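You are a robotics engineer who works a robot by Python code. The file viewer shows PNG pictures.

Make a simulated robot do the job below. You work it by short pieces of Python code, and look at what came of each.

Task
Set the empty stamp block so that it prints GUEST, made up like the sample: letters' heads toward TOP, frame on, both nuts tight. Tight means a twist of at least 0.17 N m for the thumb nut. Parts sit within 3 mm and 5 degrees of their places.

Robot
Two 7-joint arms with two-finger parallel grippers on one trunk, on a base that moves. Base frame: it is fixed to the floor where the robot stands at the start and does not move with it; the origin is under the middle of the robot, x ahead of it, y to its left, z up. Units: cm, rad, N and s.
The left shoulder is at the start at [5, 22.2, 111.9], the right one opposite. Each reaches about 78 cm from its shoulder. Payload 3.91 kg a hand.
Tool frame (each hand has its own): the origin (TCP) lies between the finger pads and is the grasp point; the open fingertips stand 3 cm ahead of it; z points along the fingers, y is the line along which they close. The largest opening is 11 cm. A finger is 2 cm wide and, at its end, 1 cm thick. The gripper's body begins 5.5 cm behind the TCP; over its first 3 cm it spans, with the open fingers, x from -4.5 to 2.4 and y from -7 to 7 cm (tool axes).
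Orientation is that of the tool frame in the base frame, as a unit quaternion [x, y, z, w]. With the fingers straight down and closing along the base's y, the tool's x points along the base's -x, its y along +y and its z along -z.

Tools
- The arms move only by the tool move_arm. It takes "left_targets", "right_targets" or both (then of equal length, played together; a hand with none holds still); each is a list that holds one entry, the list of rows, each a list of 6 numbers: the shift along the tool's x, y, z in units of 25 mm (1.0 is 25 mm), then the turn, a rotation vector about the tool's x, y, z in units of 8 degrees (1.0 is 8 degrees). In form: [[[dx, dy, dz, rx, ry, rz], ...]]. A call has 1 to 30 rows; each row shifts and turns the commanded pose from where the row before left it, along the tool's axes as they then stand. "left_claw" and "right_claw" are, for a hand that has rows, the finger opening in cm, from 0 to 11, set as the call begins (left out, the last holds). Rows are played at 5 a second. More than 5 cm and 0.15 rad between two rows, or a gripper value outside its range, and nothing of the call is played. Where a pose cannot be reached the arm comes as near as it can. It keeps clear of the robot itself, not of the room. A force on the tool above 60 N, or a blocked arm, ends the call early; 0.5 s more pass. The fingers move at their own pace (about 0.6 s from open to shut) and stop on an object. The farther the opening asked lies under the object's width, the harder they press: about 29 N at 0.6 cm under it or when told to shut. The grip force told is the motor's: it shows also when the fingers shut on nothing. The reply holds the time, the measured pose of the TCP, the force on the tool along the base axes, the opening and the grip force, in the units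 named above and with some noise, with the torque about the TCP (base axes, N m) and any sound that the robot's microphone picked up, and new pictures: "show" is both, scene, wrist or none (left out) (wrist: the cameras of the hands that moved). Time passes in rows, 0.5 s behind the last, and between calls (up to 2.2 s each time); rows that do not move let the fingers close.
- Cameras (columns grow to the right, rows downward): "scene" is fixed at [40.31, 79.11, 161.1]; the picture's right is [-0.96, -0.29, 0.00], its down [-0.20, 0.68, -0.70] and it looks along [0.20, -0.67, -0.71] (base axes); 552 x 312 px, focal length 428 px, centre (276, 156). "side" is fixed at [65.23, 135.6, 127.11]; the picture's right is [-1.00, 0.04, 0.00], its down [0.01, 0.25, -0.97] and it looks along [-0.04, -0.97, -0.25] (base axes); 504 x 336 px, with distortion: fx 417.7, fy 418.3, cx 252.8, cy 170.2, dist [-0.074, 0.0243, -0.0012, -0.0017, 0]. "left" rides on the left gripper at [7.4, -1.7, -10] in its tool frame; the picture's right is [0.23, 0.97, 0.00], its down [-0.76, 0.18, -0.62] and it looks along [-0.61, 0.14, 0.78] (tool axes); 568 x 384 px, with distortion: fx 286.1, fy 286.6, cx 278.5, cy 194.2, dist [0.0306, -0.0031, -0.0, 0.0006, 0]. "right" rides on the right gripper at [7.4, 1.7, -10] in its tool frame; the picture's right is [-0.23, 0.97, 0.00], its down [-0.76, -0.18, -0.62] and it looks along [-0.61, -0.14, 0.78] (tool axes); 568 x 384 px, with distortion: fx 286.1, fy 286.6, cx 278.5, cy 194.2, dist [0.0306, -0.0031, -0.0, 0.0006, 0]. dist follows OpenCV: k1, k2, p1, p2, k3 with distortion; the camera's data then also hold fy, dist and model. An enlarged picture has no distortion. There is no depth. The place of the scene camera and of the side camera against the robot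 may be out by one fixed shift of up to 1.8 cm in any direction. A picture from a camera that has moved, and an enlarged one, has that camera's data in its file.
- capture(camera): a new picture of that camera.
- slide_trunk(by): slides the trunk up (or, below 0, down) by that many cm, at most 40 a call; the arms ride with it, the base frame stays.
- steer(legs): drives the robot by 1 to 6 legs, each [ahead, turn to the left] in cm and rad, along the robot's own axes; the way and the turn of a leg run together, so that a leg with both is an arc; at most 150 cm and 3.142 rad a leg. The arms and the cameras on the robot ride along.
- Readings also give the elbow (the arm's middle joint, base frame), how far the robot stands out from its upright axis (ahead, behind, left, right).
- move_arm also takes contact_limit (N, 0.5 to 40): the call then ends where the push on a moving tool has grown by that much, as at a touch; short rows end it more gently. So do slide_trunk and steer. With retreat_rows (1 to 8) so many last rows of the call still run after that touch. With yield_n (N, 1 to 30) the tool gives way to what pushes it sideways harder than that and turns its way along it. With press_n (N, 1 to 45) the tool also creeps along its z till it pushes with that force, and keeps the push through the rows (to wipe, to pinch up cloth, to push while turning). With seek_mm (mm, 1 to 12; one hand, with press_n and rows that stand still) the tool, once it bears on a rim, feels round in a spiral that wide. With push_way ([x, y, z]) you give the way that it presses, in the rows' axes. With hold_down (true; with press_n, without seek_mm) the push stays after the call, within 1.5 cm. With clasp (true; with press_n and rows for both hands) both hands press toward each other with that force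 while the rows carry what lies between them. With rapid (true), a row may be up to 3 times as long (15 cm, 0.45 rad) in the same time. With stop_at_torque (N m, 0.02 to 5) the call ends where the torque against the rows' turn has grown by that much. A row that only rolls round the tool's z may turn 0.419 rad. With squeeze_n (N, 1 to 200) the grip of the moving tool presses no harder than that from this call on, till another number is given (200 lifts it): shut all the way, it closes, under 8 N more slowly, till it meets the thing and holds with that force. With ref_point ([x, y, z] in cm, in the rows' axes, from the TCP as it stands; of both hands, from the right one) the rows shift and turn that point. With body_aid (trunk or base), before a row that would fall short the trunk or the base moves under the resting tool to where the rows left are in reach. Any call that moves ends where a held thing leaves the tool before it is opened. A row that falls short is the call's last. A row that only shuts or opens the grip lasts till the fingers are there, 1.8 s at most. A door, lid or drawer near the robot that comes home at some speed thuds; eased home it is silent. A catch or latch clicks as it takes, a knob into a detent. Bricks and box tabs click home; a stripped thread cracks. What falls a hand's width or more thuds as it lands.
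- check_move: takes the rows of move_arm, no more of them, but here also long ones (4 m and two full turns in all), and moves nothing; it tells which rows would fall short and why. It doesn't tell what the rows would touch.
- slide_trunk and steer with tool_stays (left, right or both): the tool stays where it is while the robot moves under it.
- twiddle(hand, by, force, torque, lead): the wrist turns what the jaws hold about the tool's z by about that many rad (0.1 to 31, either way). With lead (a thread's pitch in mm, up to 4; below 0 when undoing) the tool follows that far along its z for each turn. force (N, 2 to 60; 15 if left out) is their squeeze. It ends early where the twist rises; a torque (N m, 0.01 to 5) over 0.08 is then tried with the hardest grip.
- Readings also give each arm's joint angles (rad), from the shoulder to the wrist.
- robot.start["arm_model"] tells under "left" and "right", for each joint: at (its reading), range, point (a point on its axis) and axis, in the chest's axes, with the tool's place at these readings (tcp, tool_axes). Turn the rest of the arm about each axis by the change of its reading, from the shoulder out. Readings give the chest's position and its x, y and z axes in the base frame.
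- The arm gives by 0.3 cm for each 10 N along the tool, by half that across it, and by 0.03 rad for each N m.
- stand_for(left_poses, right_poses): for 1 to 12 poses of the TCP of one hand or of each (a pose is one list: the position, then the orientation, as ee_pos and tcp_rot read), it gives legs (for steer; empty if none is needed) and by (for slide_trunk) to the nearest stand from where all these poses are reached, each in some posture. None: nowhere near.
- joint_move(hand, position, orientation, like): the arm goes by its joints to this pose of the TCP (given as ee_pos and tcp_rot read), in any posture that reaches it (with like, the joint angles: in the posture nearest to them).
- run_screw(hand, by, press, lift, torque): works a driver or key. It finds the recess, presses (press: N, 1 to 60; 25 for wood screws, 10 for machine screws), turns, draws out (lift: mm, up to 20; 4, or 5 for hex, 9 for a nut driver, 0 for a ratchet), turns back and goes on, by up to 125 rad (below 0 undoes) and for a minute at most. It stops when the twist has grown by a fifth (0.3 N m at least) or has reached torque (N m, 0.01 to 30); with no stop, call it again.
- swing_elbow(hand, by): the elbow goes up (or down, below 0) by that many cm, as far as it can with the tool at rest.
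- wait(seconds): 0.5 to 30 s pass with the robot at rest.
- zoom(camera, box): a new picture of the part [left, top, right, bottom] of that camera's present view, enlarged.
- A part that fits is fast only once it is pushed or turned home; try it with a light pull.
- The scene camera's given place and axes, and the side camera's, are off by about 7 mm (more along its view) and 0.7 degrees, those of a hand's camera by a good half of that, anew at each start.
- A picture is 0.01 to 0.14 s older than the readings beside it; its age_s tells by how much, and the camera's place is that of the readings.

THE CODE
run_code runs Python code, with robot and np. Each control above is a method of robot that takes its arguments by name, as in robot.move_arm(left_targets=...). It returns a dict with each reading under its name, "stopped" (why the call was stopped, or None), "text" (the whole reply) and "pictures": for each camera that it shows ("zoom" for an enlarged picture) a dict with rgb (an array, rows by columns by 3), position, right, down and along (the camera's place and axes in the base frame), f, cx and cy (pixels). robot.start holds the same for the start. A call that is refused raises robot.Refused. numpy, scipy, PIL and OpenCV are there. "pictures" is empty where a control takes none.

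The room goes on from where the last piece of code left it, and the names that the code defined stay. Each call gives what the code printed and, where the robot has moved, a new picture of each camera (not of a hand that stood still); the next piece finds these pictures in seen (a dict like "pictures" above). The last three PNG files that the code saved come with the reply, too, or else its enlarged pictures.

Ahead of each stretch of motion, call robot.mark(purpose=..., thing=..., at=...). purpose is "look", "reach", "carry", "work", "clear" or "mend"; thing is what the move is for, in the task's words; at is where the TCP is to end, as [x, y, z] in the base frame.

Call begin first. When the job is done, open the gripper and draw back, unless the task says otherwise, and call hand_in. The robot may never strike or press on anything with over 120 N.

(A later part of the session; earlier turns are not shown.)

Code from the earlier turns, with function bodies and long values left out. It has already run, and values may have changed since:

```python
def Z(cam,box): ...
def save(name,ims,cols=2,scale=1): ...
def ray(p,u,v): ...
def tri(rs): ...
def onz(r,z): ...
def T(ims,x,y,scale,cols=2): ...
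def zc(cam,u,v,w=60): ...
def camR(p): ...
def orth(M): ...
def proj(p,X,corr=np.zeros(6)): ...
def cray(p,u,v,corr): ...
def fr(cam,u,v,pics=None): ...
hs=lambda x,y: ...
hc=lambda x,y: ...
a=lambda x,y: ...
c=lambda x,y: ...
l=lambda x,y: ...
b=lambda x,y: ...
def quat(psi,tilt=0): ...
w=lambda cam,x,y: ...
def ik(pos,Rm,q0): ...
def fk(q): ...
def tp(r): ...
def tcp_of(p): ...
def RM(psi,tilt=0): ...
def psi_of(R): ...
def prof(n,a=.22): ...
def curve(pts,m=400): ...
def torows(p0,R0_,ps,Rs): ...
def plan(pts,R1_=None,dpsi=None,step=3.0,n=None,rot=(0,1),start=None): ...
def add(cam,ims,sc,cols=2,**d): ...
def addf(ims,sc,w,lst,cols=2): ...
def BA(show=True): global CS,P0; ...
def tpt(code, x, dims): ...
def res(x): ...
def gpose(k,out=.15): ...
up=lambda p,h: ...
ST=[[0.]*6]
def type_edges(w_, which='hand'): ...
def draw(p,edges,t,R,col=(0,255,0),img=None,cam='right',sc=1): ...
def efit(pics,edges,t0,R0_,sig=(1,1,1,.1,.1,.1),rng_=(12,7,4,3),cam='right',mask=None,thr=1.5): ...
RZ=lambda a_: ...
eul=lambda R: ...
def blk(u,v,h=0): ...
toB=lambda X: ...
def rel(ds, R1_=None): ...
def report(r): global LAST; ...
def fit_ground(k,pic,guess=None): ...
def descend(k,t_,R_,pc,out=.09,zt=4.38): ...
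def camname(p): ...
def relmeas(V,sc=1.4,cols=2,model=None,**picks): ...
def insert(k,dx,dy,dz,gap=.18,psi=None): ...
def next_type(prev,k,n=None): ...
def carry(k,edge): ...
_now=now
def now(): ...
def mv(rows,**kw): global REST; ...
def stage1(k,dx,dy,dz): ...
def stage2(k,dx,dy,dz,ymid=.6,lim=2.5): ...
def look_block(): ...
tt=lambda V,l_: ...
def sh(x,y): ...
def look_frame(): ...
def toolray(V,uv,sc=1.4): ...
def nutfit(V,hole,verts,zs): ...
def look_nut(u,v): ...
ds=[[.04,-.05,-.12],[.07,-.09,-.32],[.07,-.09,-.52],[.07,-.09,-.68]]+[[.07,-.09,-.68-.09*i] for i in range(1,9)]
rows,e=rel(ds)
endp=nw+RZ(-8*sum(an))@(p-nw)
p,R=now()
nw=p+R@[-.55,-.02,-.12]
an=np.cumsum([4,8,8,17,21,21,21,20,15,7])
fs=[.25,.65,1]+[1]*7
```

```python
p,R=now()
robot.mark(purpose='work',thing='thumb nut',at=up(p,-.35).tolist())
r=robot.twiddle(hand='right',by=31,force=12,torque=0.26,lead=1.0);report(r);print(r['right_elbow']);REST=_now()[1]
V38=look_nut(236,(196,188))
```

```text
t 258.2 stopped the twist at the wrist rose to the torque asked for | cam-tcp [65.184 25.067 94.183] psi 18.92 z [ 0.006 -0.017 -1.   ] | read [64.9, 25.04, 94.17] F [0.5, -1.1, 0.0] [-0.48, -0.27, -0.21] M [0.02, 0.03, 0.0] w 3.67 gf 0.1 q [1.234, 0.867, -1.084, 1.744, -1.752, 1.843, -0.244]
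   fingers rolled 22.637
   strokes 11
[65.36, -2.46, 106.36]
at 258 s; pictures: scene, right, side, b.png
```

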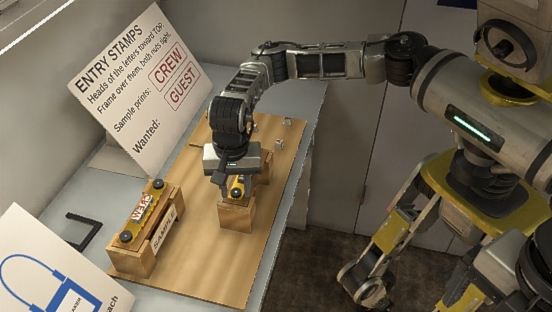

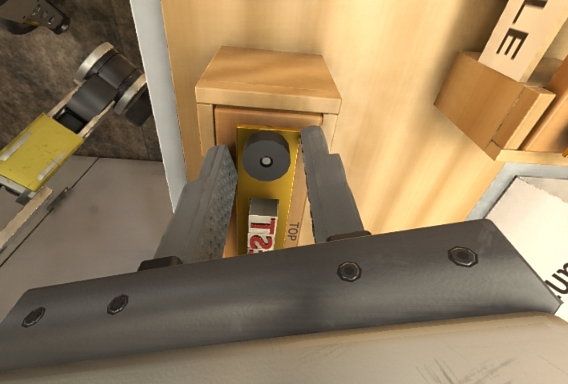

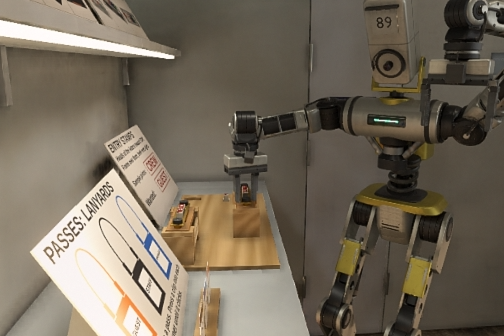

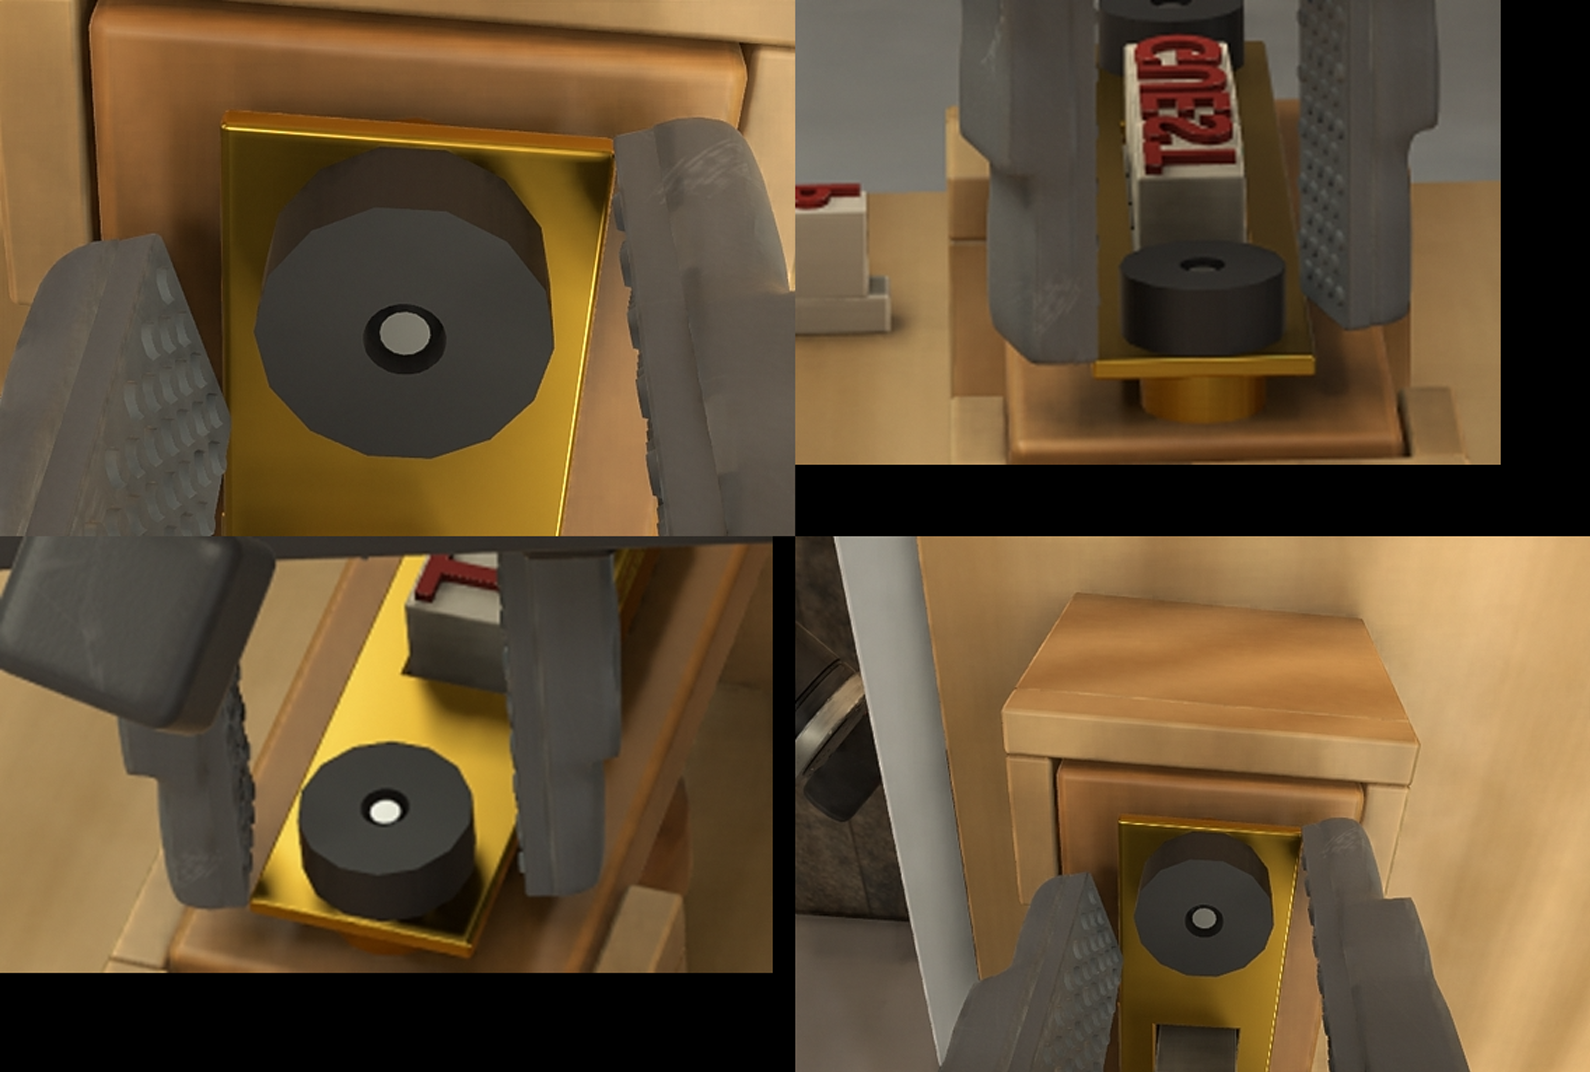

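```python
p,R=now();e=p+[-9,-1,12]
rows,ps=plan([up(p,3),up(p,9),e],RM(19),n=9)
ck=robot.check_move(right_targets=[rows])['text'];print(ck)
if ck.startswith('every'):
    robot.mark(purpose='clear',thing='stamp block',at=e.tolist())
    r=mv(rows,right_claw=8)
    VF=[zc('scene',243,173,110),zc('scene',143,212,130),zc('side',243,195,50),zc('scene',262,135,90)]
    save('a.png',VF,scale=1.5)
    save('b.png',[zc('scene',246,172,56)],cols=1,scale=2)
```

```text
every row is in reach
t 260.5 stopped None | cam-tcp [ 55.988  24.162 106.114] psi 19.00 z [-0.001 -0.001 -1.   ] | read [55.81, 24.08, 106.08] F [-0.5, -0.2, 0.6] None M [0.01, 0.0, 0.01] w 8.05 gf 0.1 q [1.827, 0.859, -1.438, 1.943, -1.288, 1.808, 0.082]
   right joints allow a turn about the tool's z of [2.967, -3.142]
at 260 s; pictures: scene, right, side, a.png, b.png
```

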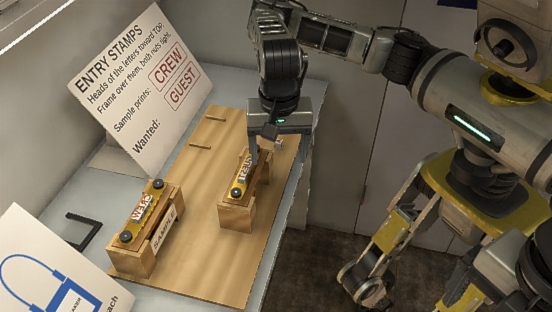

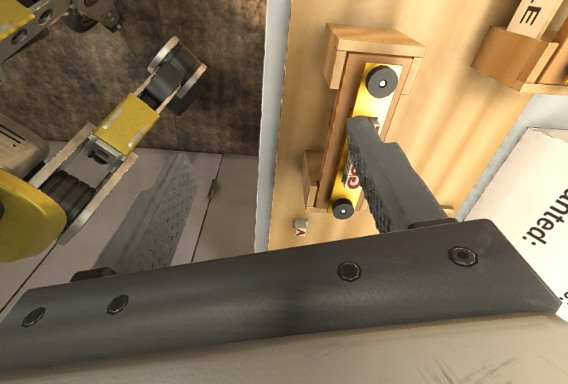

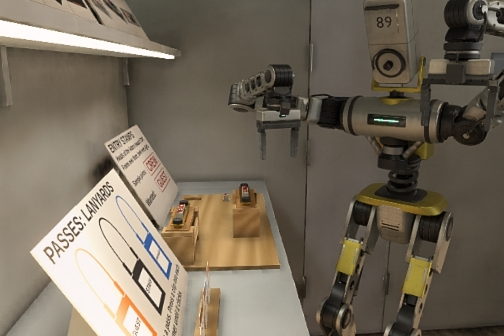

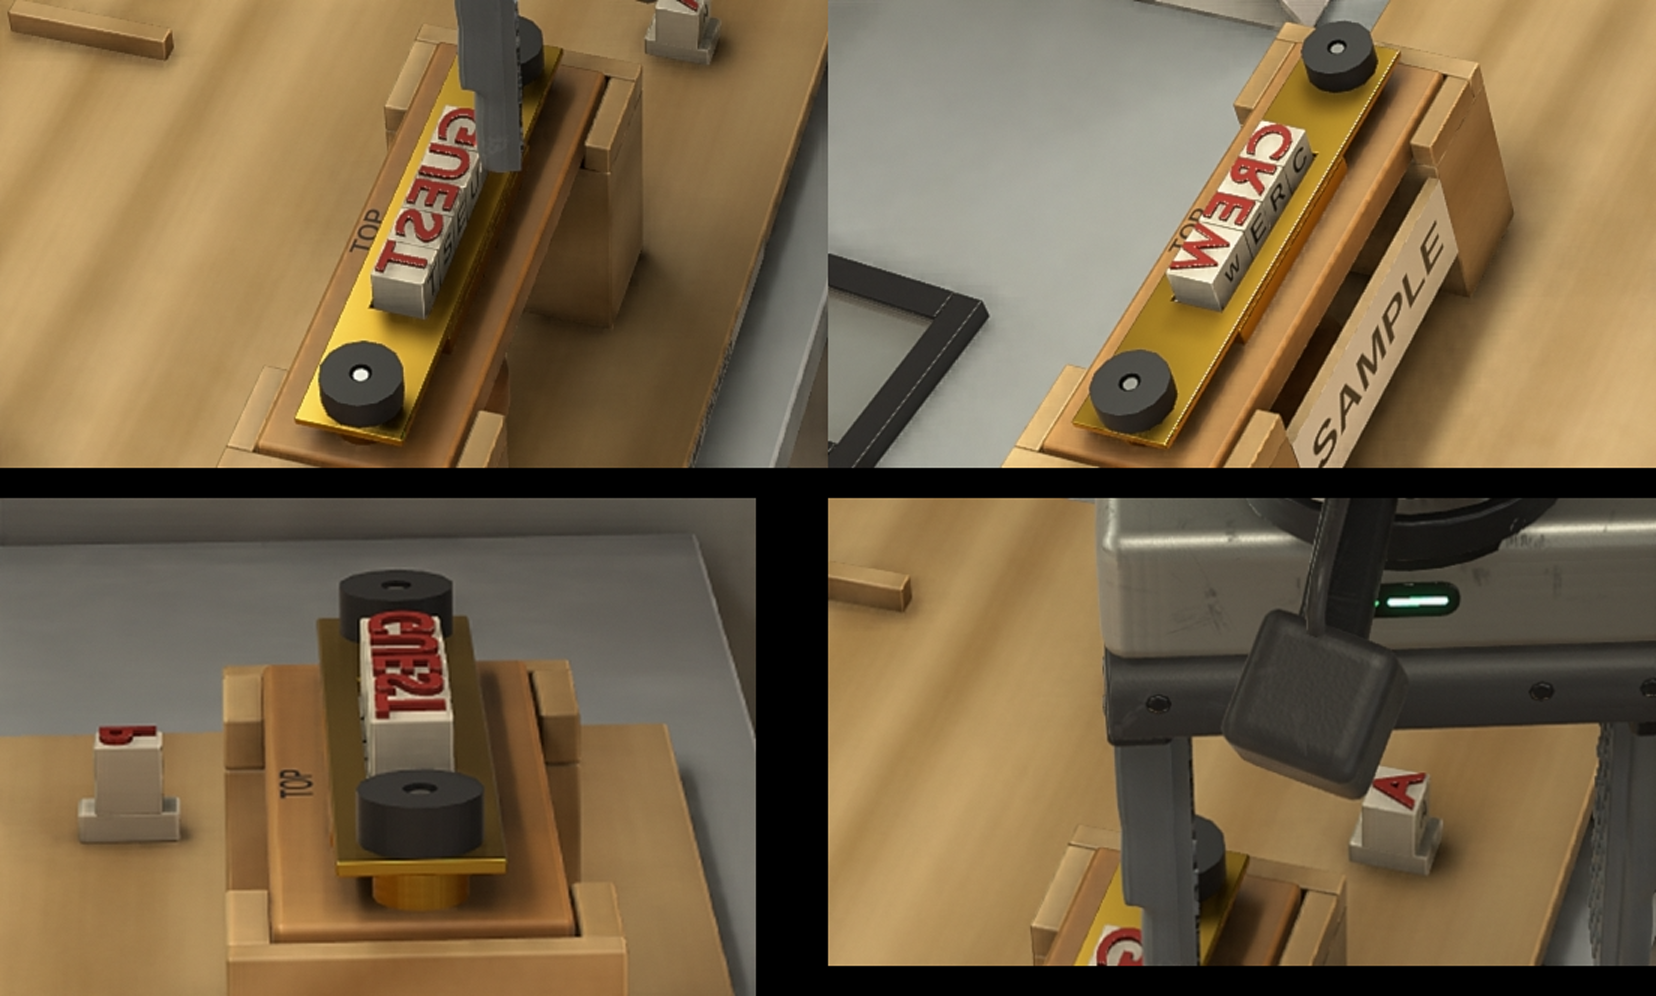

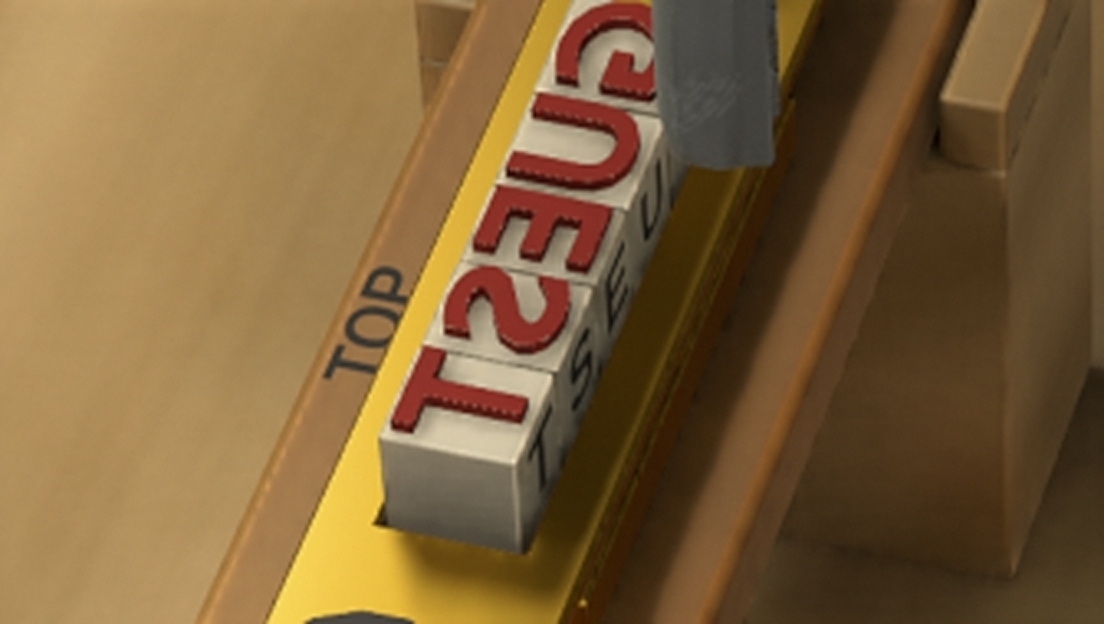

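Request:
hand_in()

```text
Handed in.
```

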